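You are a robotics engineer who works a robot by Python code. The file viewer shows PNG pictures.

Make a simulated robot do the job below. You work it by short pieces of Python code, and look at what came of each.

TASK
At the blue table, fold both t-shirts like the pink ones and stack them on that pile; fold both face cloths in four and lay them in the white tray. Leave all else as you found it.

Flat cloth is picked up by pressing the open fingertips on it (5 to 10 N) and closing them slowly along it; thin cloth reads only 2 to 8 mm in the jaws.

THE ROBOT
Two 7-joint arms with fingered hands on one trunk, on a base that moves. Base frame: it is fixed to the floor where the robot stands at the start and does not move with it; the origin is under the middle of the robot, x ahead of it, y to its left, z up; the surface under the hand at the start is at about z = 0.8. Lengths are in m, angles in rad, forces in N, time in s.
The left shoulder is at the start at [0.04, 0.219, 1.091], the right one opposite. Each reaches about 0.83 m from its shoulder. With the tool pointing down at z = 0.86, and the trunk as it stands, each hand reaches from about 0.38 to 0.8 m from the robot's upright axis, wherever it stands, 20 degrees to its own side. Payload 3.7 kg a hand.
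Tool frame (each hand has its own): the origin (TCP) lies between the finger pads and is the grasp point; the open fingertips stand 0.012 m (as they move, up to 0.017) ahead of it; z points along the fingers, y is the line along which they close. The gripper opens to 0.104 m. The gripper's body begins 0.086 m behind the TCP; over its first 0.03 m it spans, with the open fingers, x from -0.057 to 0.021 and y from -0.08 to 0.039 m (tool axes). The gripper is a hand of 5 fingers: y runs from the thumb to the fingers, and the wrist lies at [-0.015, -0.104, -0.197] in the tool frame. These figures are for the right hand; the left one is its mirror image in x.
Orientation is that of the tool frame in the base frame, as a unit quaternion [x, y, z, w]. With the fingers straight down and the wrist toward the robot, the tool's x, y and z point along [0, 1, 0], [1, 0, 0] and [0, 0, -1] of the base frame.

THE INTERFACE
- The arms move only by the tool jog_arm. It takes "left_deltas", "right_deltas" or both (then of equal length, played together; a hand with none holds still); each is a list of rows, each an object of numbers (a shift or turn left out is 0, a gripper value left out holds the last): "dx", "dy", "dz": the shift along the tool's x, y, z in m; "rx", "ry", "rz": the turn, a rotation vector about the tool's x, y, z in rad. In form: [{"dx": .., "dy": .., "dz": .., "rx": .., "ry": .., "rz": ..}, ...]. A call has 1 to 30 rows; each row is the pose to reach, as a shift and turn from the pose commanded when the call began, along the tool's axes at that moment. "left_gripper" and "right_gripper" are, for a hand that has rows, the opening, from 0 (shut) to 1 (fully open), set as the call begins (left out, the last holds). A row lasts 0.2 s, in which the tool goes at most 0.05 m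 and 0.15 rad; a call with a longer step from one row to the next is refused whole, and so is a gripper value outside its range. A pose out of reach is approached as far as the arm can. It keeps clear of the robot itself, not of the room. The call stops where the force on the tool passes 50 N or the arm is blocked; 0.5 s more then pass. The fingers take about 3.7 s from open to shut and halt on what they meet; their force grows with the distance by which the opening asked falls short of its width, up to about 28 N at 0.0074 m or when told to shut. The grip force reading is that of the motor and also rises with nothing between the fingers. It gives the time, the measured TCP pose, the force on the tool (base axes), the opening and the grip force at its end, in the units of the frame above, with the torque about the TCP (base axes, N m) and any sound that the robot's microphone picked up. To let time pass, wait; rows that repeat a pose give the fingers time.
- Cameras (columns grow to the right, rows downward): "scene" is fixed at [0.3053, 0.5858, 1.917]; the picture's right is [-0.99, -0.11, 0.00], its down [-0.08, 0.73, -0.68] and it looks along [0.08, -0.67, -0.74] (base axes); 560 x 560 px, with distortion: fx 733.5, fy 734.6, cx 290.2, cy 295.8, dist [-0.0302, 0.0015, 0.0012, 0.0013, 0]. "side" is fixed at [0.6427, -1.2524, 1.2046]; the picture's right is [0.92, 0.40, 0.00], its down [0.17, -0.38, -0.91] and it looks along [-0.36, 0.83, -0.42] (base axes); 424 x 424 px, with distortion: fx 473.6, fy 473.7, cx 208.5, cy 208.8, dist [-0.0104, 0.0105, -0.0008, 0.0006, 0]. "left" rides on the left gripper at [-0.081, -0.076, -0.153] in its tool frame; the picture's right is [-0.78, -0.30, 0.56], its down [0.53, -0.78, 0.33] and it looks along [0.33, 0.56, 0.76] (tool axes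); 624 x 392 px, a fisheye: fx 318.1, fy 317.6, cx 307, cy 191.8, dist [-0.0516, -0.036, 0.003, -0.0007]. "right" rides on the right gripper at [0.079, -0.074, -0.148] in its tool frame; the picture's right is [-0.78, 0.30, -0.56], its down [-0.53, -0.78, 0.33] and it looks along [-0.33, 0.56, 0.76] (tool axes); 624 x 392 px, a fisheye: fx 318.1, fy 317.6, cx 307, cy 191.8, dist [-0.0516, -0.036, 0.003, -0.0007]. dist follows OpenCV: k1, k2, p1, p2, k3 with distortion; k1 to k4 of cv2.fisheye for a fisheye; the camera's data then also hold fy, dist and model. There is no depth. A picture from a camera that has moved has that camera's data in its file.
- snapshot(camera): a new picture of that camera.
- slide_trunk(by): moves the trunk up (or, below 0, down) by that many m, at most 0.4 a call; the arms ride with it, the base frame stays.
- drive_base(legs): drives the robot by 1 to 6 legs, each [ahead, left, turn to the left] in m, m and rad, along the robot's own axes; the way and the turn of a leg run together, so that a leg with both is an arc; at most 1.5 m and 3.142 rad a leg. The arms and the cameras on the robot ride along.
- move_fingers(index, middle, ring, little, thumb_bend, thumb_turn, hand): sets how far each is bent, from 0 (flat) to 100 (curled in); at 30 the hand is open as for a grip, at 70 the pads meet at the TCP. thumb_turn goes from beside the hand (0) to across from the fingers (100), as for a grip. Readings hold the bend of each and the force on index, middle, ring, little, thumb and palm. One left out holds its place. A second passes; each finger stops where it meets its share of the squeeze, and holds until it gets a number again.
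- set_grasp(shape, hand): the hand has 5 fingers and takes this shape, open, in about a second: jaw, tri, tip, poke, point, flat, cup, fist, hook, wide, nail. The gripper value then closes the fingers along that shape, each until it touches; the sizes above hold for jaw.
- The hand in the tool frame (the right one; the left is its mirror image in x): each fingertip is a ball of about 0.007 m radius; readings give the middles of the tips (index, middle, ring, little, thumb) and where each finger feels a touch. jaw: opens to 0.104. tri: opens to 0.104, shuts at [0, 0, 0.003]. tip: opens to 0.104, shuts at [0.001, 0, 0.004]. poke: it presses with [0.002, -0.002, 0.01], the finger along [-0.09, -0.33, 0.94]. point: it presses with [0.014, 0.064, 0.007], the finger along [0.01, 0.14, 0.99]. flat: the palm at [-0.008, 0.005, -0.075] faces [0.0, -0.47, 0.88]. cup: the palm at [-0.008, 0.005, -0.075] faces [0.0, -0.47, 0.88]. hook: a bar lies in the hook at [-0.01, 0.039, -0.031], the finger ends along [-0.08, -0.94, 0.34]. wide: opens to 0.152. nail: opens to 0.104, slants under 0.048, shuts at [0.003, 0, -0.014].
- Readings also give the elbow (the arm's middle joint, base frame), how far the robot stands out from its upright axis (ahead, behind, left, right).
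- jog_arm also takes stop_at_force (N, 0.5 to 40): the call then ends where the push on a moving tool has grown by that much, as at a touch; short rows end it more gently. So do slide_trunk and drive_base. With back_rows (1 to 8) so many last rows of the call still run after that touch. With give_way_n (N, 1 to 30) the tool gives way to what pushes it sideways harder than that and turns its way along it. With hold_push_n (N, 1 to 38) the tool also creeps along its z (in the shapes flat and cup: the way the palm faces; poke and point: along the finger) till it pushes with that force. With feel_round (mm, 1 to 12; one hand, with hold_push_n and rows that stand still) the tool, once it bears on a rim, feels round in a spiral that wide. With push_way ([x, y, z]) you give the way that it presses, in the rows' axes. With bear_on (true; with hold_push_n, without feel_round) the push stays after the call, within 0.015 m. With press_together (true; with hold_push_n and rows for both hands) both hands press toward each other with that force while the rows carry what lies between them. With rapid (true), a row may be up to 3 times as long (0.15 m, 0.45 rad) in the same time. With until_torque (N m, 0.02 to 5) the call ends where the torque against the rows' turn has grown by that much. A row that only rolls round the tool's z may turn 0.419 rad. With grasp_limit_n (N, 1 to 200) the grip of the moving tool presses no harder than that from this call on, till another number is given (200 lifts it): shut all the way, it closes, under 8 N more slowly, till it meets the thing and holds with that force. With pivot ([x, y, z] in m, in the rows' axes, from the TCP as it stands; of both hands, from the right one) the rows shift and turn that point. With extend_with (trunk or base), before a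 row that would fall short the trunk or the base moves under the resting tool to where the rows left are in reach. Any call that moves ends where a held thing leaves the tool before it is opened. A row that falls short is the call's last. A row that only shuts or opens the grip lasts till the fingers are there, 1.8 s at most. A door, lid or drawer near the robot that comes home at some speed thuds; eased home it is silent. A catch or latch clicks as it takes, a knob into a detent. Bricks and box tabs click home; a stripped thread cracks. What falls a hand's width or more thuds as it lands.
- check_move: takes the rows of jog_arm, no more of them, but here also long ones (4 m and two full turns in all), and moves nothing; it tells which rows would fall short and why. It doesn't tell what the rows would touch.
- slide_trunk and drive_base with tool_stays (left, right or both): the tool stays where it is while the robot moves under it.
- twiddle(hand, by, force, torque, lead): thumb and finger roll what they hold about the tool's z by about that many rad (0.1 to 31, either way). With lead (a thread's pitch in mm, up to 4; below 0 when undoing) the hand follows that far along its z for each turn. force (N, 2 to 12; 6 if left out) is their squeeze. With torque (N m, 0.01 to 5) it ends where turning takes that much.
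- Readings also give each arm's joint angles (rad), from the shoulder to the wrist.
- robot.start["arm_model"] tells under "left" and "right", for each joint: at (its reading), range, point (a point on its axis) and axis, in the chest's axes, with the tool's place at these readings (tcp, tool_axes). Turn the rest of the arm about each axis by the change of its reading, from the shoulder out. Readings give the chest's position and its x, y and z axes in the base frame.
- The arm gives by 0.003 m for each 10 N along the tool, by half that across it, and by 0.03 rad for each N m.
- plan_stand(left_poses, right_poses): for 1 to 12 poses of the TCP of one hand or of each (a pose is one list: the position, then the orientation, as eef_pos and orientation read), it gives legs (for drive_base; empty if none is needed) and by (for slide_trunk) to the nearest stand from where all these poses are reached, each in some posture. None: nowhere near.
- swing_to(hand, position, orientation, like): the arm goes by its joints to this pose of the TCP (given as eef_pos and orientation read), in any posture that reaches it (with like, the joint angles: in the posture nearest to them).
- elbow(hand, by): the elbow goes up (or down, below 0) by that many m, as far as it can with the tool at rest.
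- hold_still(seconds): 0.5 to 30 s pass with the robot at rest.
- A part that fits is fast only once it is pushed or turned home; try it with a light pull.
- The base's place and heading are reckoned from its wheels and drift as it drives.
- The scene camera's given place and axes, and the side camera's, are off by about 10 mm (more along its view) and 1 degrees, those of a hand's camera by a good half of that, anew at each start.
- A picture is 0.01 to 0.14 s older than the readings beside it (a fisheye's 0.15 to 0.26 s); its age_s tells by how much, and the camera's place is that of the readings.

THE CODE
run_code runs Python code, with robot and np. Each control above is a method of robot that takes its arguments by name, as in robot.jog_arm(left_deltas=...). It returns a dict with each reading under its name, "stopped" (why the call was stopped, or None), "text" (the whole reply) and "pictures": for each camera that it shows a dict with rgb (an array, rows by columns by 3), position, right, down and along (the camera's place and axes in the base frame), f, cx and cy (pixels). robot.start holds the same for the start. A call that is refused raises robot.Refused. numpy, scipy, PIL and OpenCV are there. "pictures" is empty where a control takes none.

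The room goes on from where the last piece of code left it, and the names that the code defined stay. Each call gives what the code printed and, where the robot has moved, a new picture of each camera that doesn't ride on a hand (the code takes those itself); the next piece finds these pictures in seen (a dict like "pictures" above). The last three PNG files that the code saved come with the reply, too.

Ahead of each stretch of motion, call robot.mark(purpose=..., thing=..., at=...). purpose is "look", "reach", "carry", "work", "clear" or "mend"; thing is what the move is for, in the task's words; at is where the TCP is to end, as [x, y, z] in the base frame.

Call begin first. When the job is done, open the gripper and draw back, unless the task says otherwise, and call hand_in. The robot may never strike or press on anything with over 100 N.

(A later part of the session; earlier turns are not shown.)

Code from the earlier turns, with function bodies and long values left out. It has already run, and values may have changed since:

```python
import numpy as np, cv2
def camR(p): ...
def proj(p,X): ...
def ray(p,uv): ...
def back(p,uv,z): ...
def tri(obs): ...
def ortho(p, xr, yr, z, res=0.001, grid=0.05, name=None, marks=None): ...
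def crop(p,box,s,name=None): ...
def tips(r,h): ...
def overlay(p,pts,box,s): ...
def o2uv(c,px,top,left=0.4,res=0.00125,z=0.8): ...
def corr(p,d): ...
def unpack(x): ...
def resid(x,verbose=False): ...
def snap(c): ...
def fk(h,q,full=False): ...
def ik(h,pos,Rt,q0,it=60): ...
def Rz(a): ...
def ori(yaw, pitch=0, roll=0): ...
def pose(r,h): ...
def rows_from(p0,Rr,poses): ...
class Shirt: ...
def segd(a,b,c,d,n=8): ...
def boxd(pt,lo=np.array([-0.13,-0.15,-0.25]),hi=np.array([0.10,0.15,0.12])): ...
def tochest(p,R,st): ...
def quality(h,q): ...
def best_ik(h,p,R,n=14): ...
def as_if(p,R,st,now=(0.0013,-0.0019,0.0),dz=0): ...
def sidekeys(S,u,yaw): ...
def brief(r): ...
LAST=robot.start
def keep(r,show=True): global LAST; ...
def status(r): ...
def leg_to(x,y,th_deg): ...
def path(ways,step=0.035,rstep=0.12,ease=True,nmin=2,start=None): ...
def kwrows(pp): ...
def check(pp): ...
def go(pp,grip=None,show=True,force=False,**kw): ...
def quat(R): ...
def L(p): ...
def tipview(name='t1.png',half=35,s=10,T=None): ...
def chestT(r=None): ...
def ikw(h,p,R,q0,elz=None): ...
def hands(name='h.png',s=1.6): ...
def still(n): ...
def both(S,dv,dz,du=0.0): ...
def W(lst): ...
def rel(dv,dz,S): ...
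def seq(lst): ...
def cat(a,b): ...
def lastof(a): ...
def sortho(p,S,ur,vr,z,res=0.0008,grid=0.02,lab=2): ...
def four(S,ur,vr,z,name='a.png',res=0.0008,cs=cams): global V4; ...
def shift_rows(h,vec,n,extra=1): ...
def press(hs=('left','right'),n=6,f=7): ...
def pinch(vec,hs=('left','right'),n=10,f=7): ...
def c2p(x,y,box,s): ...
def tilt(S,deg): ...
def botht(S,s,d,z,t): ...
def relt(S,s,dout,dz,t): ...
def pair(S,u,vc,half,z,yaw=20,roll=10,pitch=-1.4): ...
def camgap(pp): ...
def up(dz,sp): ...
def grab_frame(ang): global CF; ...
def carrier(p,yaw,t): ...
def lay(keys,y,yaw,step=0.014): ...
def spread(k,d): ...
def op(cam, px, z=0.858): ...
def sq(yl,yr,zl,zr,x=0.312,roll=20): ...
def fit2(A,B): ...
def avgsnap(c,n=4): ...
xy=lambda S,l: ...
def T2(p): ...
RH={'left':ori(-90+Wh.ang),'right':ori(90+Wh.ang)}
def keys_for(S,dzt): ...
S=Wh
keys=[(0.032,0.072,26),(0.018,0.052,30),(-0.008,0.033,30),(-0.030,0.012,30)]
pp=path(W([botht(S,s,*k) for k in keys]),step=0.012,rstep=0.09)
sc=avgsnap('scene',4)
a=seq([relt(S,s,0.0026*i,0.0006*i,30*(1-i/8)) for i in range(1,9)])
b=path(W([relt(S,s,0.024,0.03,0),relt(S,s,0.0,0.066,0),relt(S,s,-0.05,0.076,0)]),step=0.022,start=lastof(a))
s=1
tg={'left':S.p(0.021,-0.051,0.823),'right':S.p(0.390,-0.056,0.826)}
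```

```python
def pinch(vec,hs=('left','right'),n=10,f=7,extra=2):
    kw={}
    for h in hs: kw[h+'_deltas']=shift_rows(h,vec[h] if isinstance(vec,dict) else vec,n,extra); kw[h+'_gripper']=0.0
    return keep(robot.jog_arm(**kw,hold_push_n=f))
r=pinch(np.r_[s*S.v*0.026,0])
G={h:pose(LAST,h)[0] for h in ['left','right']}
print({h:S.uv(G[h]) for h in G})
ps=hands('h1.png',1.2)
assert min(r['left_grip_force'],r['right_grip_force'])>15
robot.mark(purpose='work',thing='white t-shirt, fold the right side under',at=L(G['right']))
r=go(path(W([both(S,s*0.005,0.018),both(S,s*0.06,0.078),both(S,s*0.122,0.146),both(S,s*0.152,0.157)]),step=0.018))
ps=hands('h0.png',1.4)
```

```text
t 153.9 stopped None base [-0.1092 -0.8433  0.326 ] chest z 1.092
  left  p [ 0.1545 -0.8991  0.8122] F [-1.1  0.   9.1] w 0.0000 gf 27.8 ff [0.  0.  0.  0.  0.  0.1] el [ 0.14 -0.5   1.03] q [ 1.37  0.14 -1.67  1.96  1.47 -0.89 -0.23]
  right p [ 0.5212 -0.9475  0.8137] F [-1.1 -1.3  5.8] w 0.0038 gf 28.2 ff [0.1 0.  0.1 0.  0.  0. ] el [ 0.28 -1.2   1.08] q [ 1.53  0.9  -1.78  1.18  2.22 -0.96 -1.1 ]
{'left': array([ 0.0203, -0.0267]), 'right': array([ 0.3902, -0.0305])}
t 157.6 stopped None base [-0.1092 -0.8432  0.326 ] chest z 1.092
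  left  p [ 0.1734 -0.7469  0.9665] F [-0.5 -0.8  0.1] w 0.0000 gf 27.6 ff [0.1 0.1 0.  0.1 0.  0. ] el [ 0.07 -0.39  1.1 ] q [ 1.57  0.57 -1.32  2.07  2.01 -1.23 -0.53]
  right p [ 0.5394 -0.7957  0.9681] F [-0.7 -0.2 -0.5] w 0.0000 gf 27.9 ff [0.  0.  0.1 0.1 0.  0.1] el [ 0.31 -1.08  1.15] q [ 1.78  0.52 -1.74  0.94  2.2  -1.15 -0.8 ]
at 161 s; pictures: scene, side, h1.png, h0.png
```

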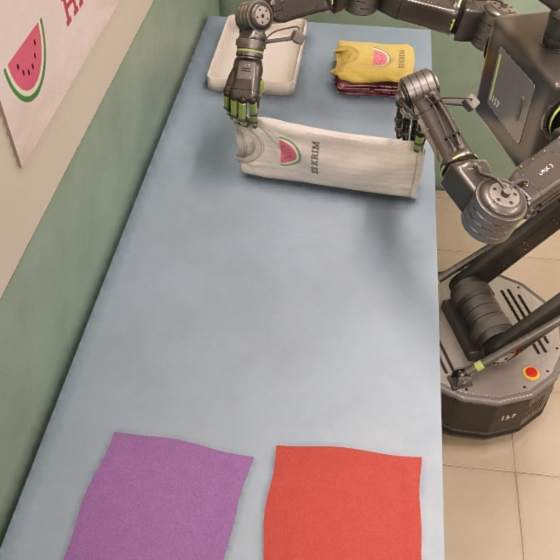

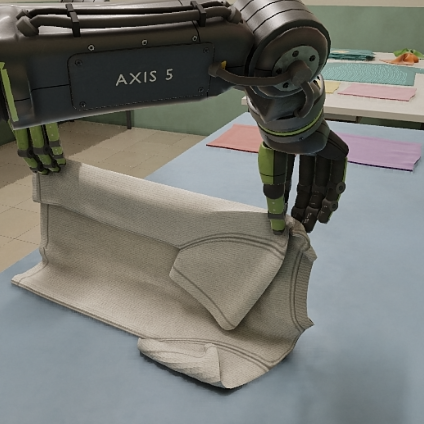

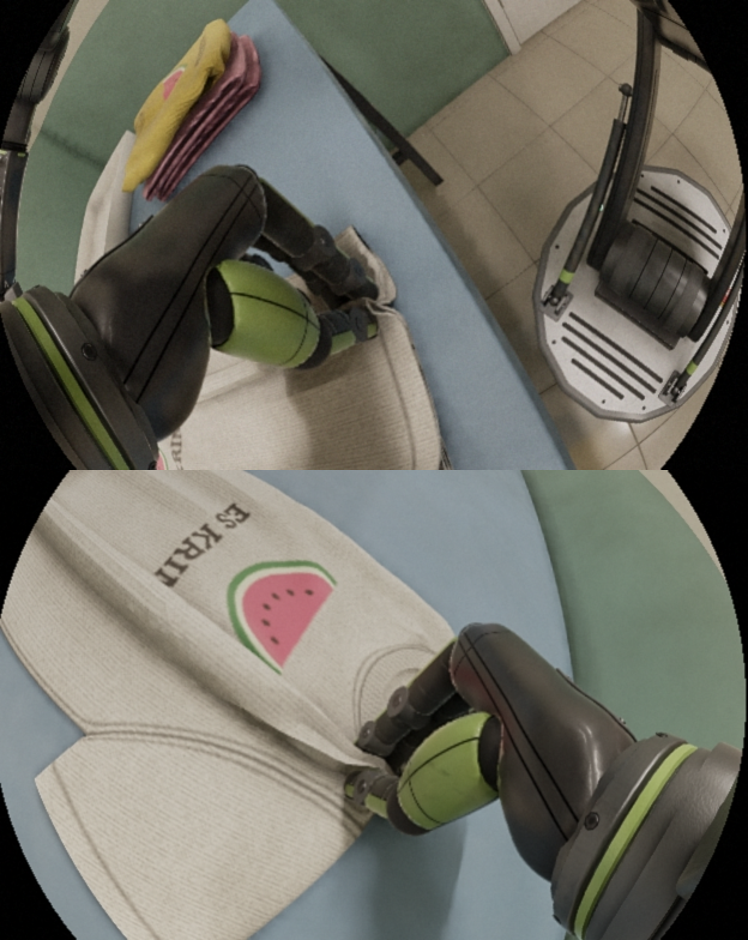

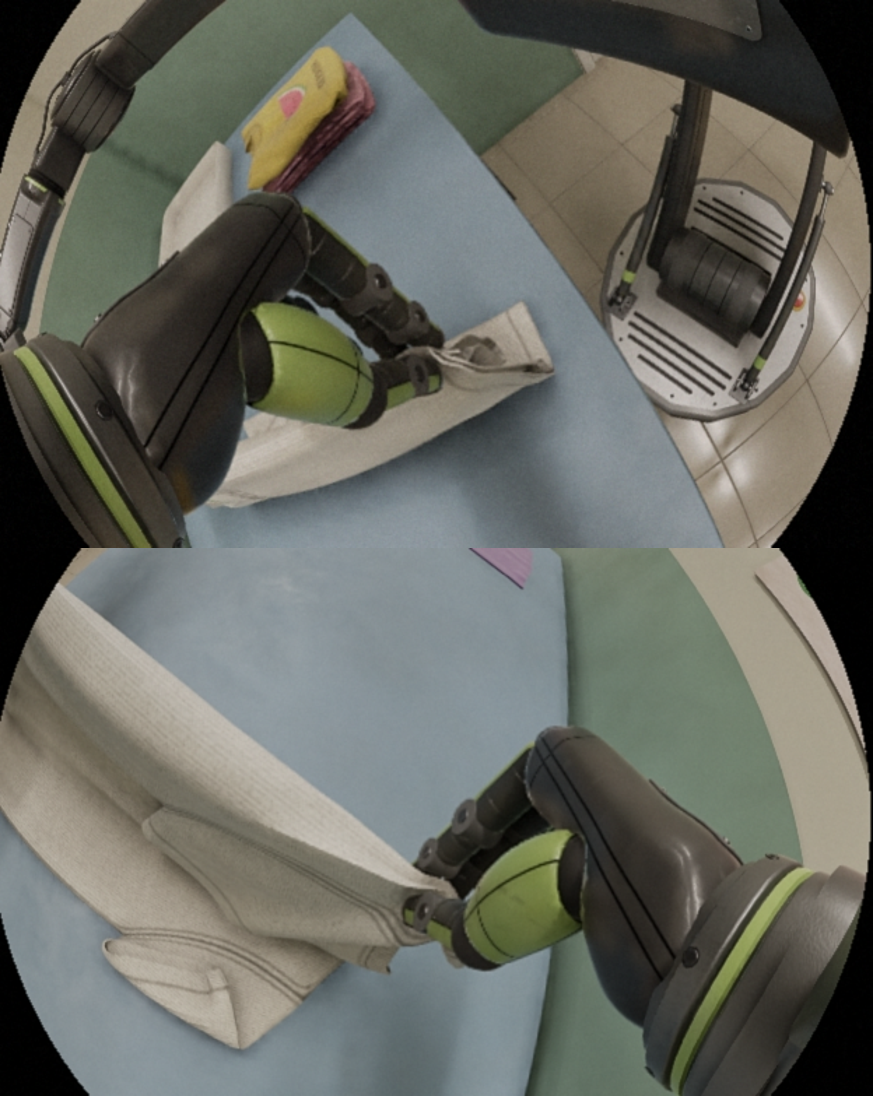

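```python
sd=avgsnap('side',3)
for n,a,b in [('tip',(229,330),(243,927-548)),('low',(169,277),(142,826-548)),('pit',(180,248),(163,806-548))]:
    X,e=tri([(sd,a),(ps[1],c2p(*b,(0,0),1.4))]); print(n,S.uv(X),X[2],e)
print(S.uv(pose(LAST,'right')[0]),pose(LAST,'right')[0][2])
print('seam1',S.uv(back(sd,[(12,283),(138,337)],0.803)))
crop(sd,(0,130,360,410),3.6,'c.png');
```

```text
tip [0.3405 0.0918] 0.8156354211354798 [0.9089490837665996, 1.0542944355887947]
low [0.2471 0.1023] 0.858586226325272 [0.5435355871008671, 0.6899813182472295]
pit [0.2615 0.1076] 0.9035570002174423 [0.8207933440467723, 1.2261617029894316]
[0.39   0.1223] 0.9681
seam1 [[0.0048 0.0469]
 [0.24   0.0392]]
at 167 s; pictures: c.png
```

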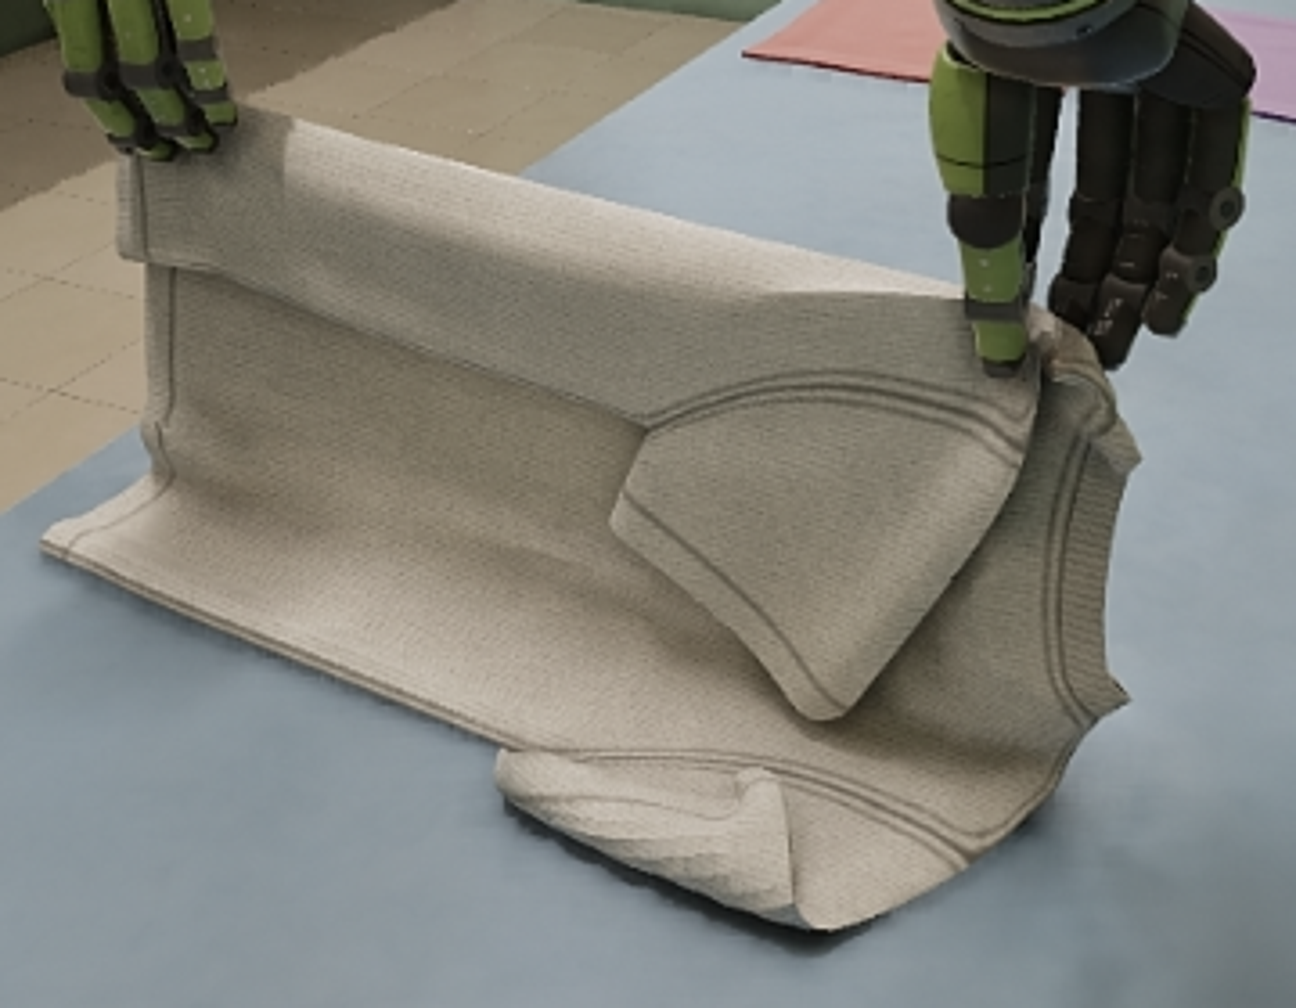

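```python
keys=[(0.150,0.137,2),(0.105,0.124,8),(0.072,0.092,16)]
rest=[(0.054,0.066,26),(0.042,0.048,30),(0.02,0.033,30),(-0.004,0.012,30)]
print(check(path(W([botht(S,s,*k) for k in keys+rest]),step=0.014,rstep=0.09)))
r=go(path(W([botht(S,s,*k) for k in keys]),step=0.014,rstep=0.09))
ps=hands('h0.png',1.4)
sd=avgsnap('side',2); crop(sd,(0,130,360,424),3.4,'c.png');
```

```text
[('every row is in reach', '')]
t 170.5 stopped None base [-0.1092 -0.8433  0.326 ] chest z 1.092
  left  p [ 0.1628 -0.8277  0.9037] F [-0.5 -0.3  0.4] w 0.0000 gf 28.4 ff [0.1 0.  0.  0.  0.  0. ] el [ 0.15 -0.49  1.12] q [ 1.66  0.17 -1.55  2.01  1.74 -1.21 -0.18]
  right p [ 0.5302 -0.8768  0.9048] F [-1.1  0.7 -0.2] w 0.0000 gf 28.0 ff [0.1 0.  0.  0.  0.  0. ] el [ 0.28 -1.19  1.08] q [ 1.53  0.88 -1.59  1.2   2.35 -0.94 -1.08]
at 171 s; pictures: scene, side, h0.png, c.png
```

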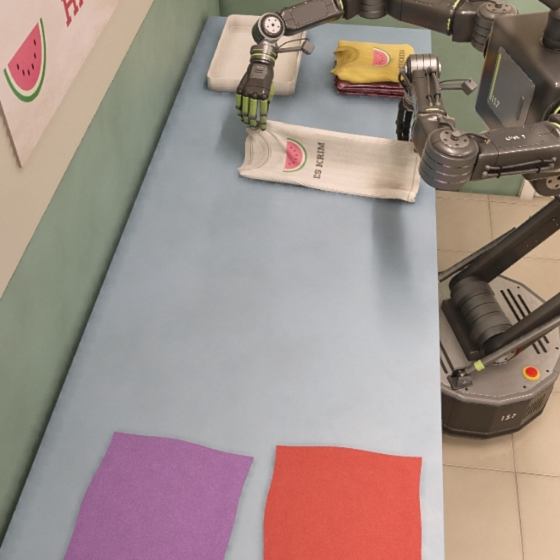

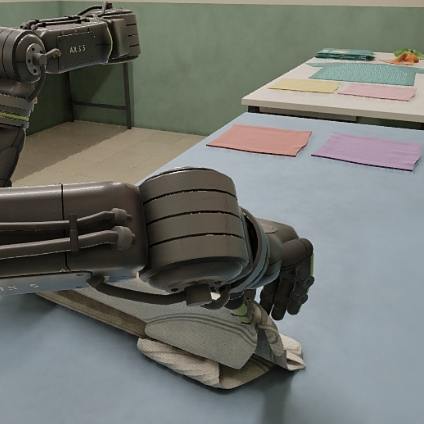

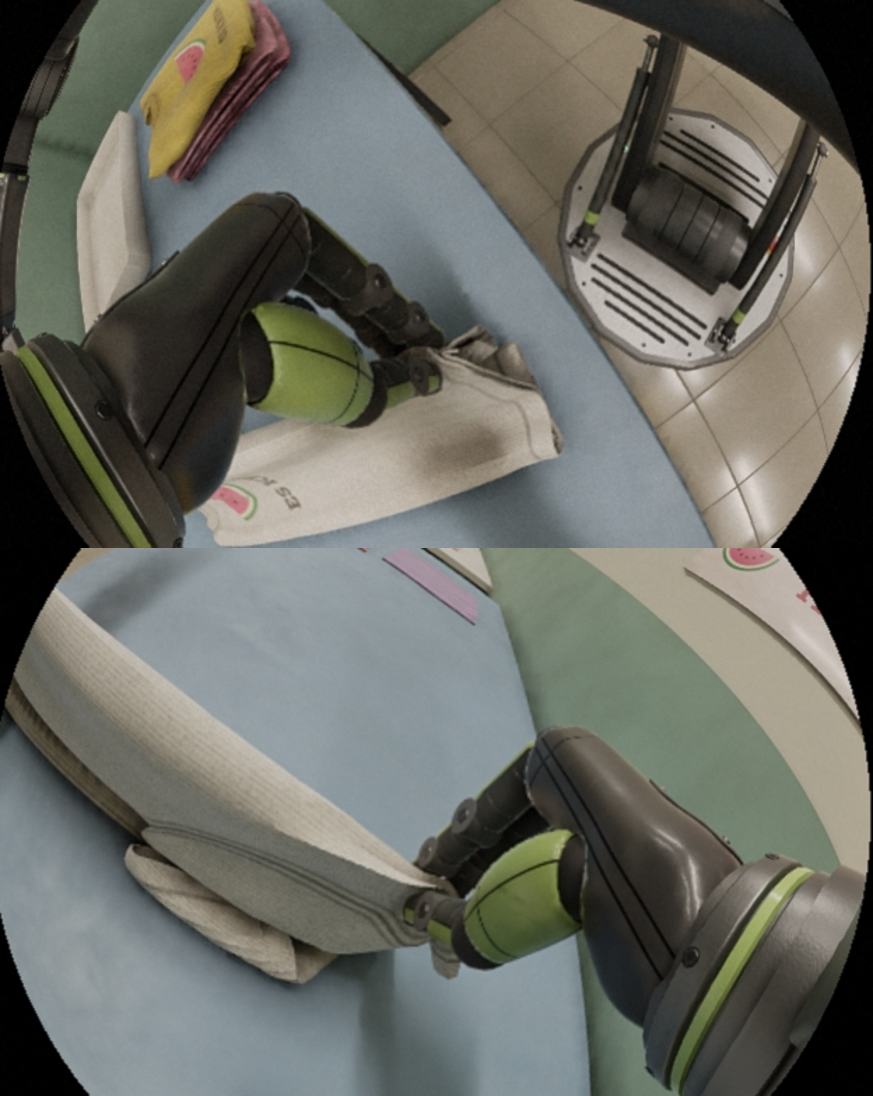

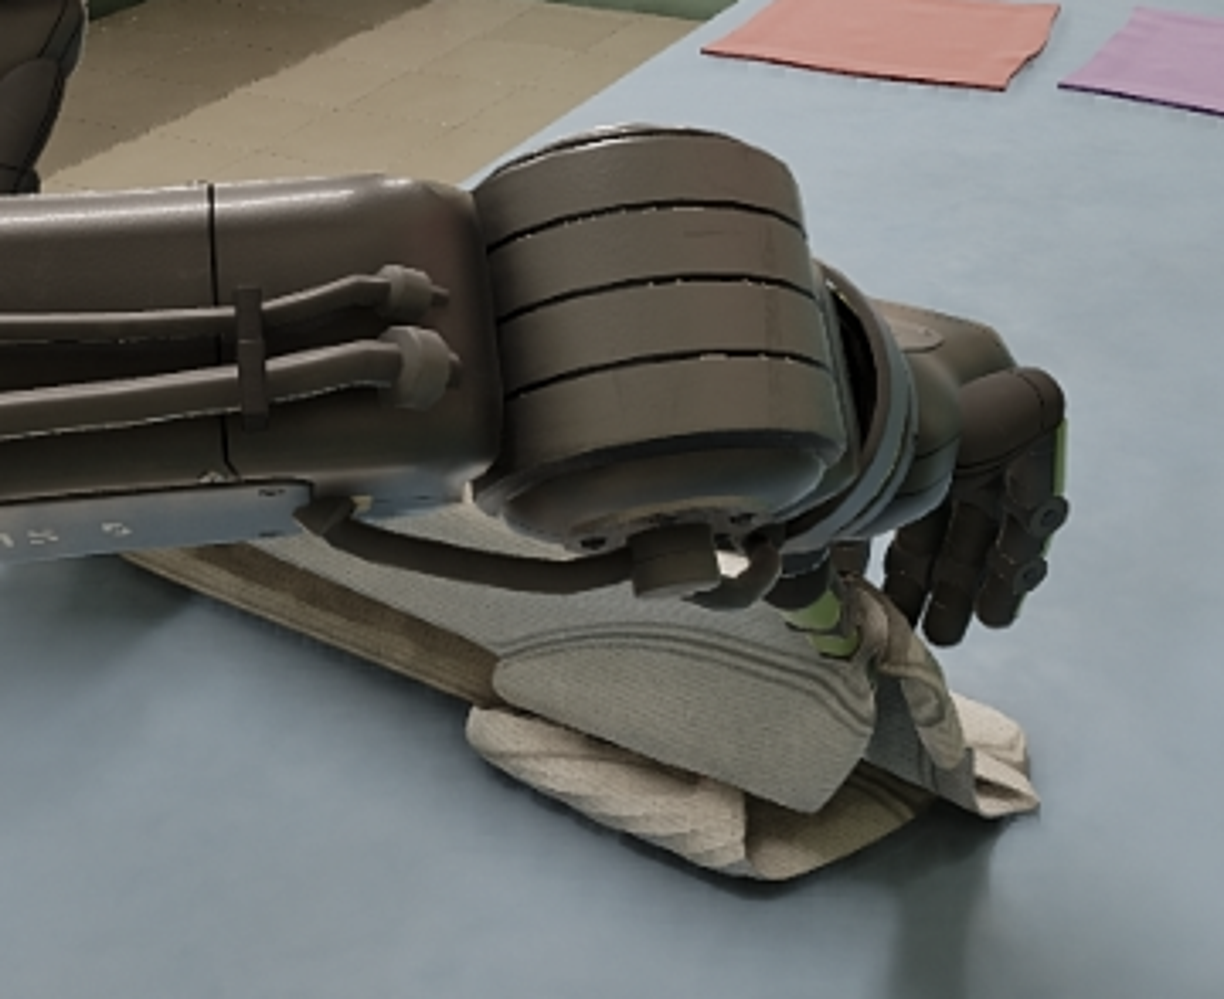

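```python
r=go(path(W([botht(S,s,*k) for k in rest]),step=0.012,rstep=0.09))
ps=hands('h0.png',1.4)
sc=avgsnap('scene',4); crop(sc,(225,80,445,220),6,'a.png');
```

```text
t 173.6 stopped None base [-0.1092 -0.8432  0.326 ] chest z 1.092
  left  p [ 0.1535 -0.9034  0.824 ] F [-0.2  0.   0.4] w 0.0000 gf 27.9 ff [0.  0.  0.  0.  0.  0.1] el [ 0.17 -0.62  1.04] q [ 1.42 -0.23 -1.61  1.76  1.42 -1.47 -0.03]
  right p [ 0.521  -0.9511  0.8256] F [-1.   1.1  0.7] w 0.0000 gf 28.1 ff [0.  0.  0.  0.1 0.  0. ] el [ 0.24 -1.23  1.  ] q [ 1.    0.99 -1.11  1.1   2.52 -1.04 -1.53]
at 174 s; pictures: scene, side, h0.png, a.png
```

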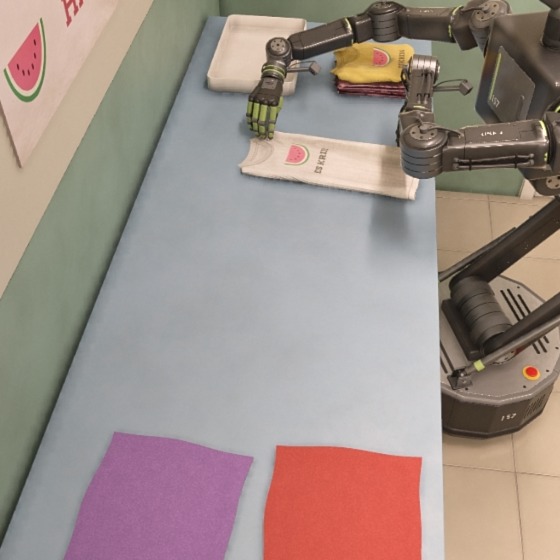

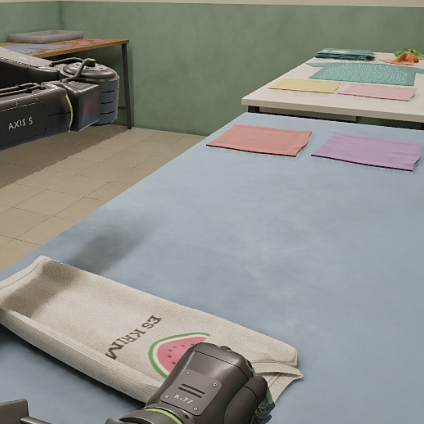

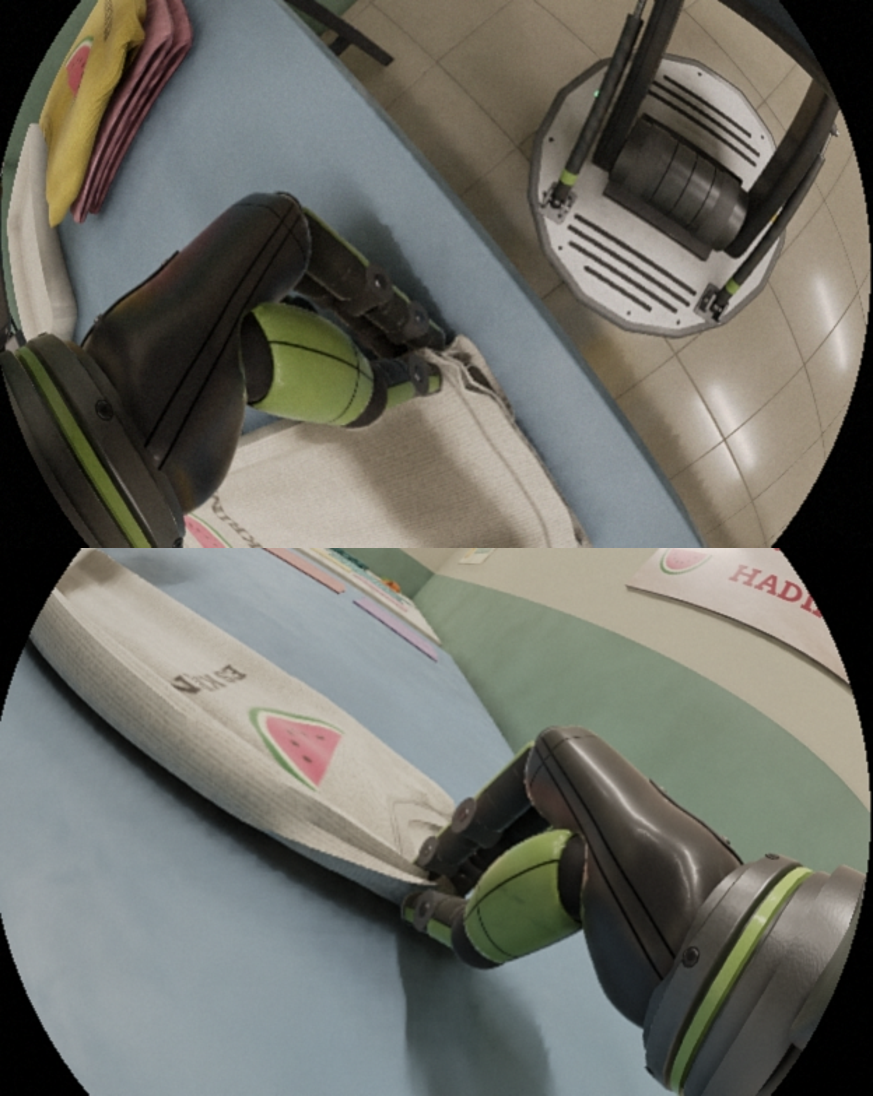

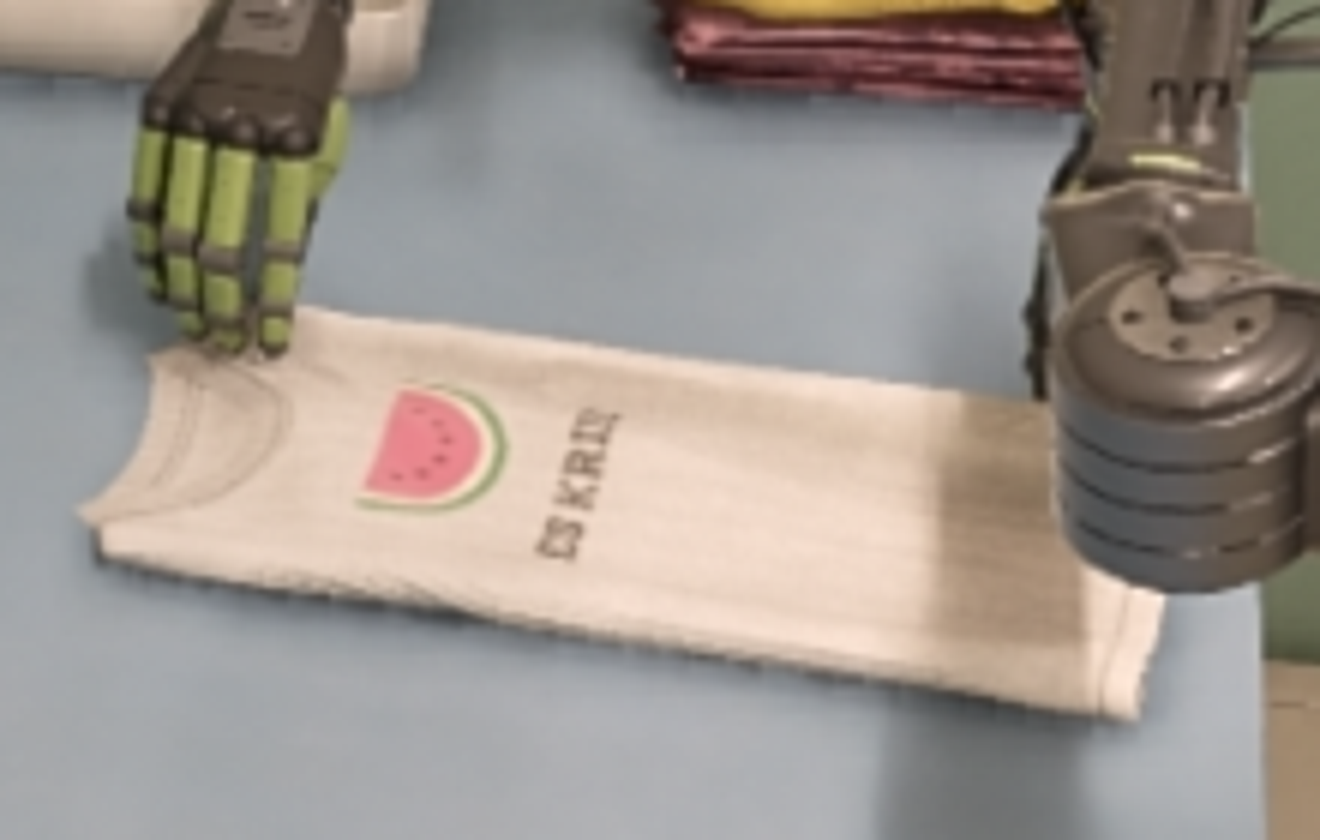

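```python
robot.mark(purpose='clear',thing='white t-shirt',at=L(S.p(0.38,-0.04,0.90)))
a=seq([relt(S,s,0.0026*i,0.0006*i,30*(1-i/8)) for i in range(1,9)])
top=relt(S,s,0.024,0.03,0)
b=path(W([top,{'left':(S.p(0.04,0.03,0.90),ori(-82)),'right':(S.p(0.38,-0.045,0.90),ori(70))}]),step=0.022,start=lastof(a))
r=go(cat(a,b),grip={'left':0.66,'right':0.66})
four(S,(-0.03,0.48),(-0.16,0.22),0.812)
crop(V4['side'],(0,200,340,424),3.6,'c.png');
```

```text
t 177.2 stopped None base [-0.1092 -0.8433  0.326 ] chest z 1.092
  left  p [ 0.181  -0.8452  0.9002] F [-0.2 -0.3  0. ] w 0.0688 gf 0.1 ff [0.1 0.  0.  0.1 0.  0. ] el [ 0.12 -0.46  1.02] q [ 1.31  0.28 -1.3   2.09  1.44 -1.22  0.  ]
  right p [ 0.5089 -0.9606  0.9006] F [-0.2  0.1 -0.4] w 0.0679 gf 0.0 ff [0.  0.  0.1 0.  0.  0. ] el [ 0.25 -1.24  1.08] q [ 1.48  1.05 -1.41  1.44  1.85 -1.09 -0.58]
at 177 s; pictures: scene, side, a.png, c.png
```

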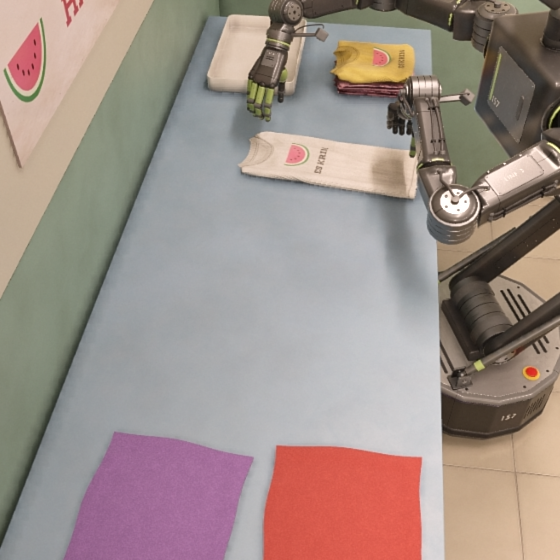

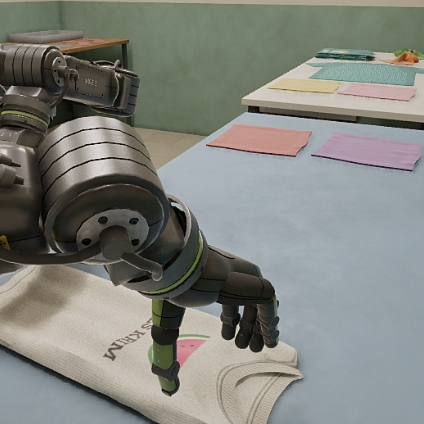

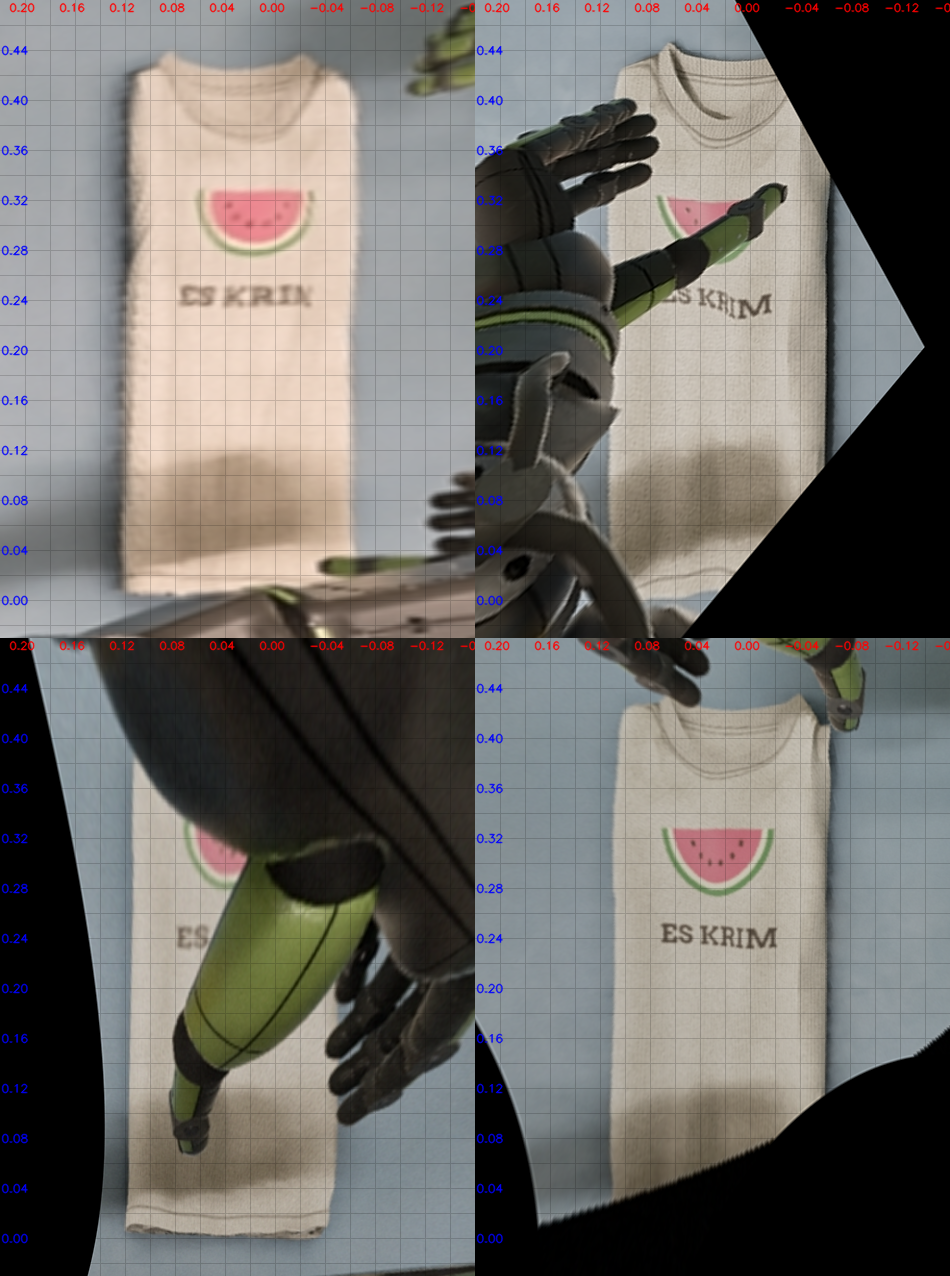

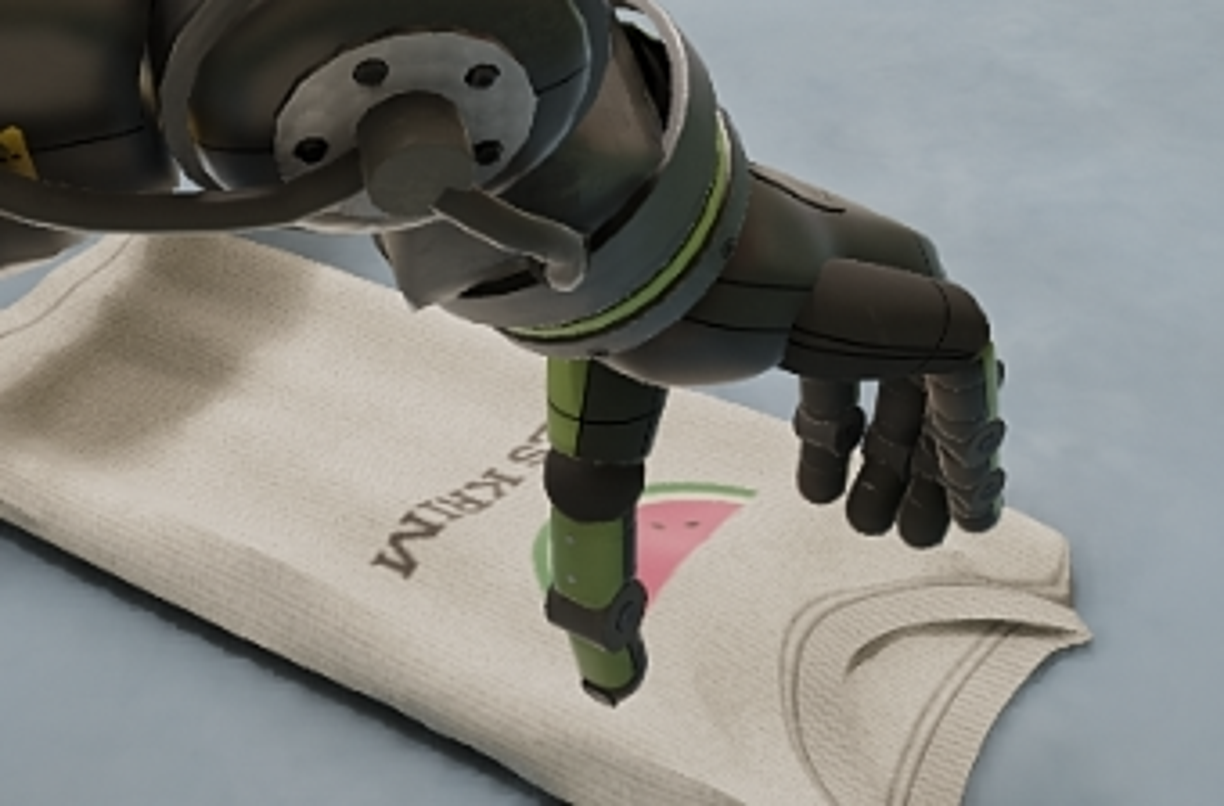

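```python
def simq(pp):
    c,M=chestT(); out={}
    for h in pp:
        q=np.array(LAST[h+'_joint angles']); o=[]
        for p,R in pp[h]:
            q,e=ik(h,M.T@(p-c),M.T@R,q); o.append((q,c+M@fk(h,q,True)[2][3],e))
        out[h]=o
    return out
S2=Shirt(S.p(0,0.033,0)[:2],S.p(0.44,0.023,0)[:2]); print(S2.ang)
PY,PR,PP=8,14,-2.7
mid={'left':(S2.p(0.15,0.10,0.895),ori(-45,0,-7)),'right':(S2.p(0.29,-0.078,0.895),ori(33,0,7))}
a=pair(S2,0.212,0,0.077,0.86,PY,PR,PP); b=pair(S2,0.212,0,0.071,{'left':0.831,'right':0.834},PY,PR,PP)
c_=pair(S2,0.212,0,0.067,0.816,PY,PR,PP); d_=pair(S2,0.212,0,0.069,0.96,PY,PR,PP)
pp=path(W([mid,a,b,c_,d_]),step=0.025); print(camgap(pp)); print(check(pp))
o=simq(pp)
for h in o:
    for q,el,e in o[h][::3]: print(h,q.round(2),el.round(2),round(e,4))
for h in c_: 
    X=c_[h][0]+np.array(LAST[h+'_fingertips'])@c_[h][1].T; print(h,np.c_[S2.uv(X),X[:,2]])
```

```text
-8.217096363037317
[0.259 0.236 0.22  0.209 0.202 0.184 0.167 0.149 0.134 0.128 0.107 0.09  0.08  0.073 0.073 0.073 0.074 0.075 0.076 0.077]
[('every row is in reach', '')]
left [ 1.31  0.31 -1.29  2.07  1.45 -1.22  0.  ] [ 0.12 -0.46  1.02] 0.0
left [ 1.29  0.43 -1.25  1.95  1.42 -1.19  0.09] [ 0.09 -0.42  1.02] 0.0
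left [ 1.29  0.43 -1.25  1.84  1.3  -1.17  0.32] [ 0.1  -0.43  1.02] 0.0
left [ 1.25  0.34 -1.27  1.76  1.07 -1.13  0.65] [ 0.11 -0.45  1.  ] 0.0
left [ 1.15  0.29 -1.33  1.73  0.84 -1.09  0.89] [ 0.11 -0.47  0.97] 0.0
left [ 1.15  0.28 -1.33  1.73  0.84 -1.09  0.89] [ 0.11 -0.47  0.97] 0.0002
left [ 1.33  0.26 -1.22  1.77  1.02 -1.26  0.9 ] [ 0.13 -0.47  1.02] 0.0
right [ 1.48  1.08 -1.42  1.49  1.83 -1.06 -0.5 ] [ 0.24 -1.24  1.08] 0.0
right [ 1.5   1.22 -1.48  1.81  1.58 -0.94  0.07] [ 0.21 -1.28  1.09] 0.0001
right [ 1.5   1.32 -1.51  2.09  1.26 -0.97  0.7 ] [ 0.19 -1.3   1.09] 0.0001
right [ 1.43  1.37 -1.55  2.41  0.85 -1.13  1.4 ] [ 0.18 -1.31  1.08] 0.0001
right [ 1.29  1.27 -1.63  2.45  0.54 -1.25  1.79] [ 0.2  -1.29  1.06] 0.0
right [ 1.29  1.25 -1.63  2.45  0.53 -1.26  1.8 ] [ 0.2  -1.28  1.06] 0.0
right [ 1.54  1.28 -1.45  2.48  0.95 -1.41  1.66] [ 0.2  -1.29  1.09] 0.0052
left [[0.2526 0.0541 0.8158]
 [0.2553 0.0708 0.8115]
 [0.2578 0.0883 0.8115]
 [0.2609 0.1053 0.8193]
 [0.1705 0.0723 0.8114]]
right [[ 0.2522 -0.0543  0.8152]
 [ 0.2547 -0.0707  0.8118]
 [ 0.2572 -0.0865  0.812 ]
 [ 0.2598 -0.1039  0.8197]
 [ 0.169  -0.072   0.8111]]
at 177 s; pictures: scene, side
```

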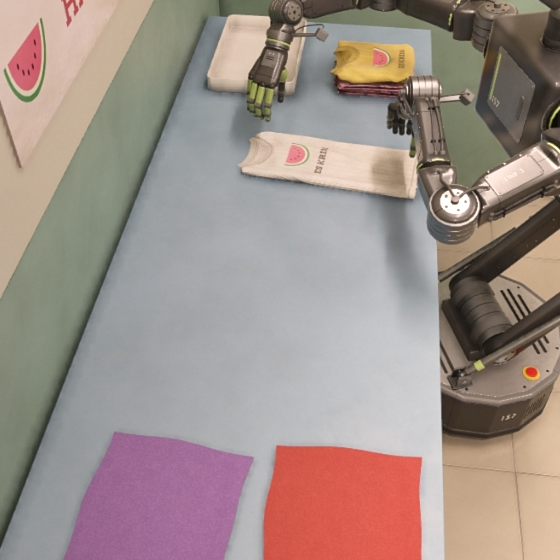

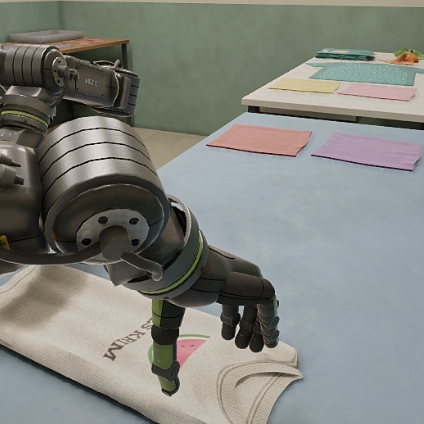

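```python
b=pair(S2,0.213,0,0.070,{'left':0.831,'right':0.834},PY,PR,PP)
pp=path(W([mid,a,b]),step=0.025)
robot.mark(purpose='reach',thing='white t-shirt, both ends of the cross fold line',at=L(b['right'][0]-[0,0,0.016]))
r=go(pp)
r=press(n=8,f=8)
print({h:S2.uv(pose(LAST,h)[0]) for h in G},camgap({h:[pose(LAST,h)] for h in G}))
ps=hands('h0.png',1.4)
```

```text
t 181.1 stopped None base [-0.1092 -0.8433  0.326 ] chest z 1.092
  left  p [ 0.3629 -0.7987  0.8325] F [-0.4  0.   0.2] w 0.0688 gf 0.0 ff [0.  0.  0.  0.  0.  0.1] el [ 0.11 -0.47  0.97] q [ 1.16  0.29 -1.33  1.74  0.85 -1.09  0.89]
  right p [ 0.342  -0.9374  0.8333] F [-0.3  0.4  0.1] w 0.0679 gf 0.1 ff [0.1 0.  0.  0.  0.  0. ] el [ 0.2  -1.29  1.06] q [ 1.29  1.27 -1.61  2.46  0.55 -1.25  1.78]
t 183.2 stopped None base [-0.1092 -0.8432  0.326 ] chest z 1.092
  left  p [ 0.3628 -0.8038  0.8145] F [-0.1  1.6  7.1] w 0.0682 gf 0.0 ff [0.1 0.  0.  0.  0.  0. ] el [ 0.1  -0.47  0.96] q [ 1.13  0.28 -1.34  1.71  0.82 -1.06  0.88]
  right p [ 0.3435 -0.9327  0.8159] F [-0.8 -1.2  7.7] w 0.0677 gf 0.0 ff [0.  0.1 0.  0.  0.  0.1] el [ 0.2  -1.28  1.05] q [ 1.24  1.24 -1.63  2.43  0.47 -1.24  1.81]
{'left': [0.1, 0.19, -0.01], 'right': [-0.09, 0.04, -0.03]}
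{'left': array([0.2142, 0.0649]), 'right': array([ 0.2136, -0.0654])} [0.071]
at 183 s; pictures: scene, side, h0.png
```

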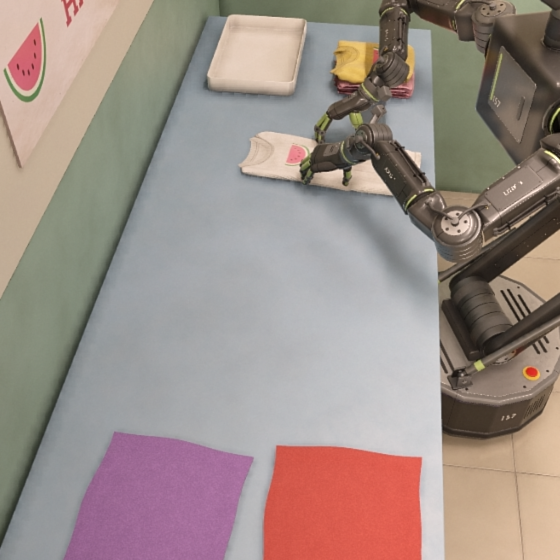

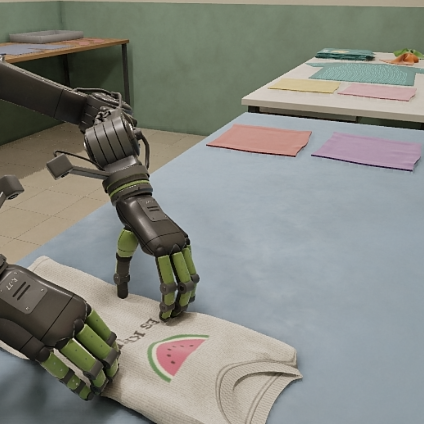

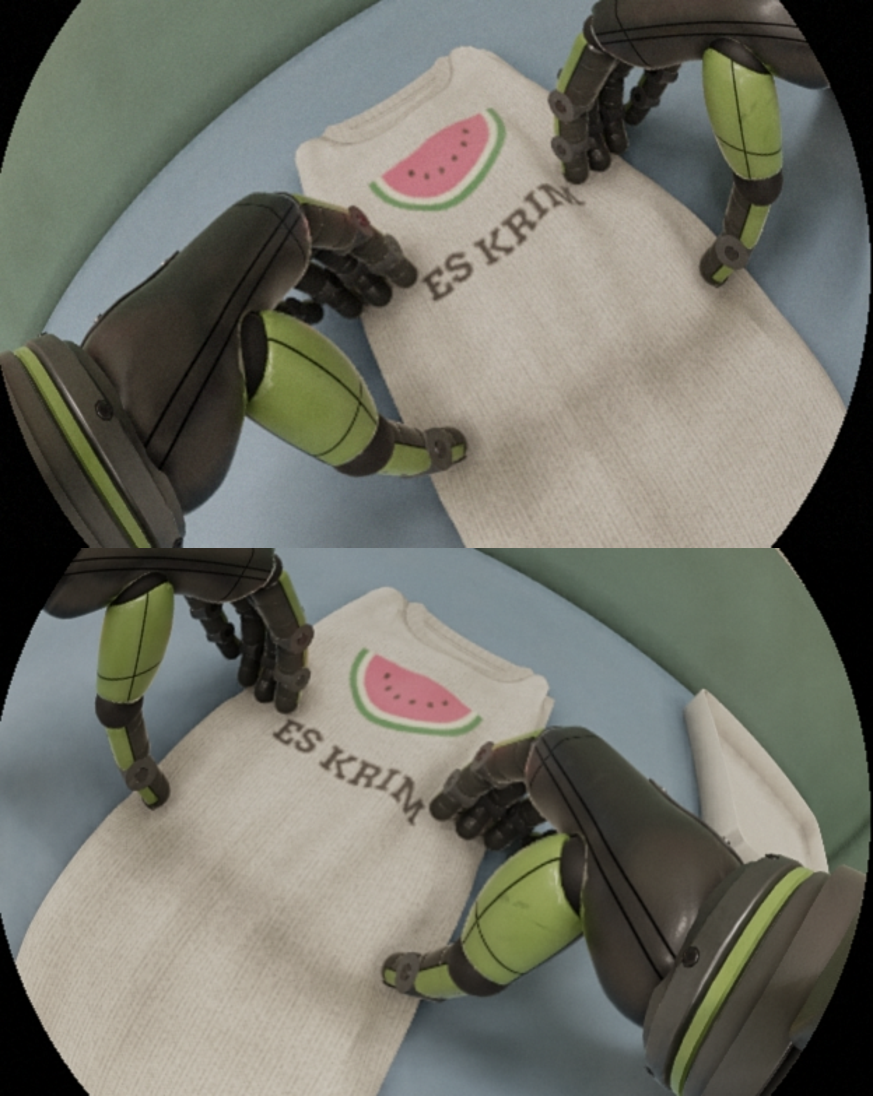

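```python
r=pinch(np.zeros(3),n=12,f=8)
print(r['left_fingertips'],r['right_fingertips'])
ps=hands('h0.png',1.4)
```

```text
t 189.4 stopped None base [-0.1092 -0.8432  0.326 ] chest z 1.092
  left  p [ 0.3623 -0.8062  0.8146] F [ 0.5 -1.1  8.7] w 0.0000 gf 27.4 ff [0.  0.  0.  0.1 0.  0. ] el [ 0.1  -0.47  0.96] q [ 1.12  0.27 -1.34  1.71  0.81 -1.05  0.89]
  right p [ 0.3437 -0.9321  0.8163] F [-0.1 -0.2  8.2] w 0.0000 gf 28.0 ff [0.  0.  0.1 0.1 0.  0.1] el [ 0.2  -1.28  1.05] q [ 1.24  1.24 -1.63  2.43  0.47 -1.24  1.81]
[[-0.0061, -0.0003, 0.0033], [0.0114, -0.0006, 0.0034], [0.0265, -0.002, 0.0006], [0.0433, 0.0403, -0.0123], [-0.002, -0.0189, 0.0034]] [[0.0068, 0.0028, 0.0042], [-0.0103, 0.0034, 0.0017], [-0.0263, -0.0004, -0.0001], [-0.0434, 0.0396, -0.0126], [0.0012, -0.0142, 0.0035]]
at 190 s; pictures: scene, side, h0.png
```

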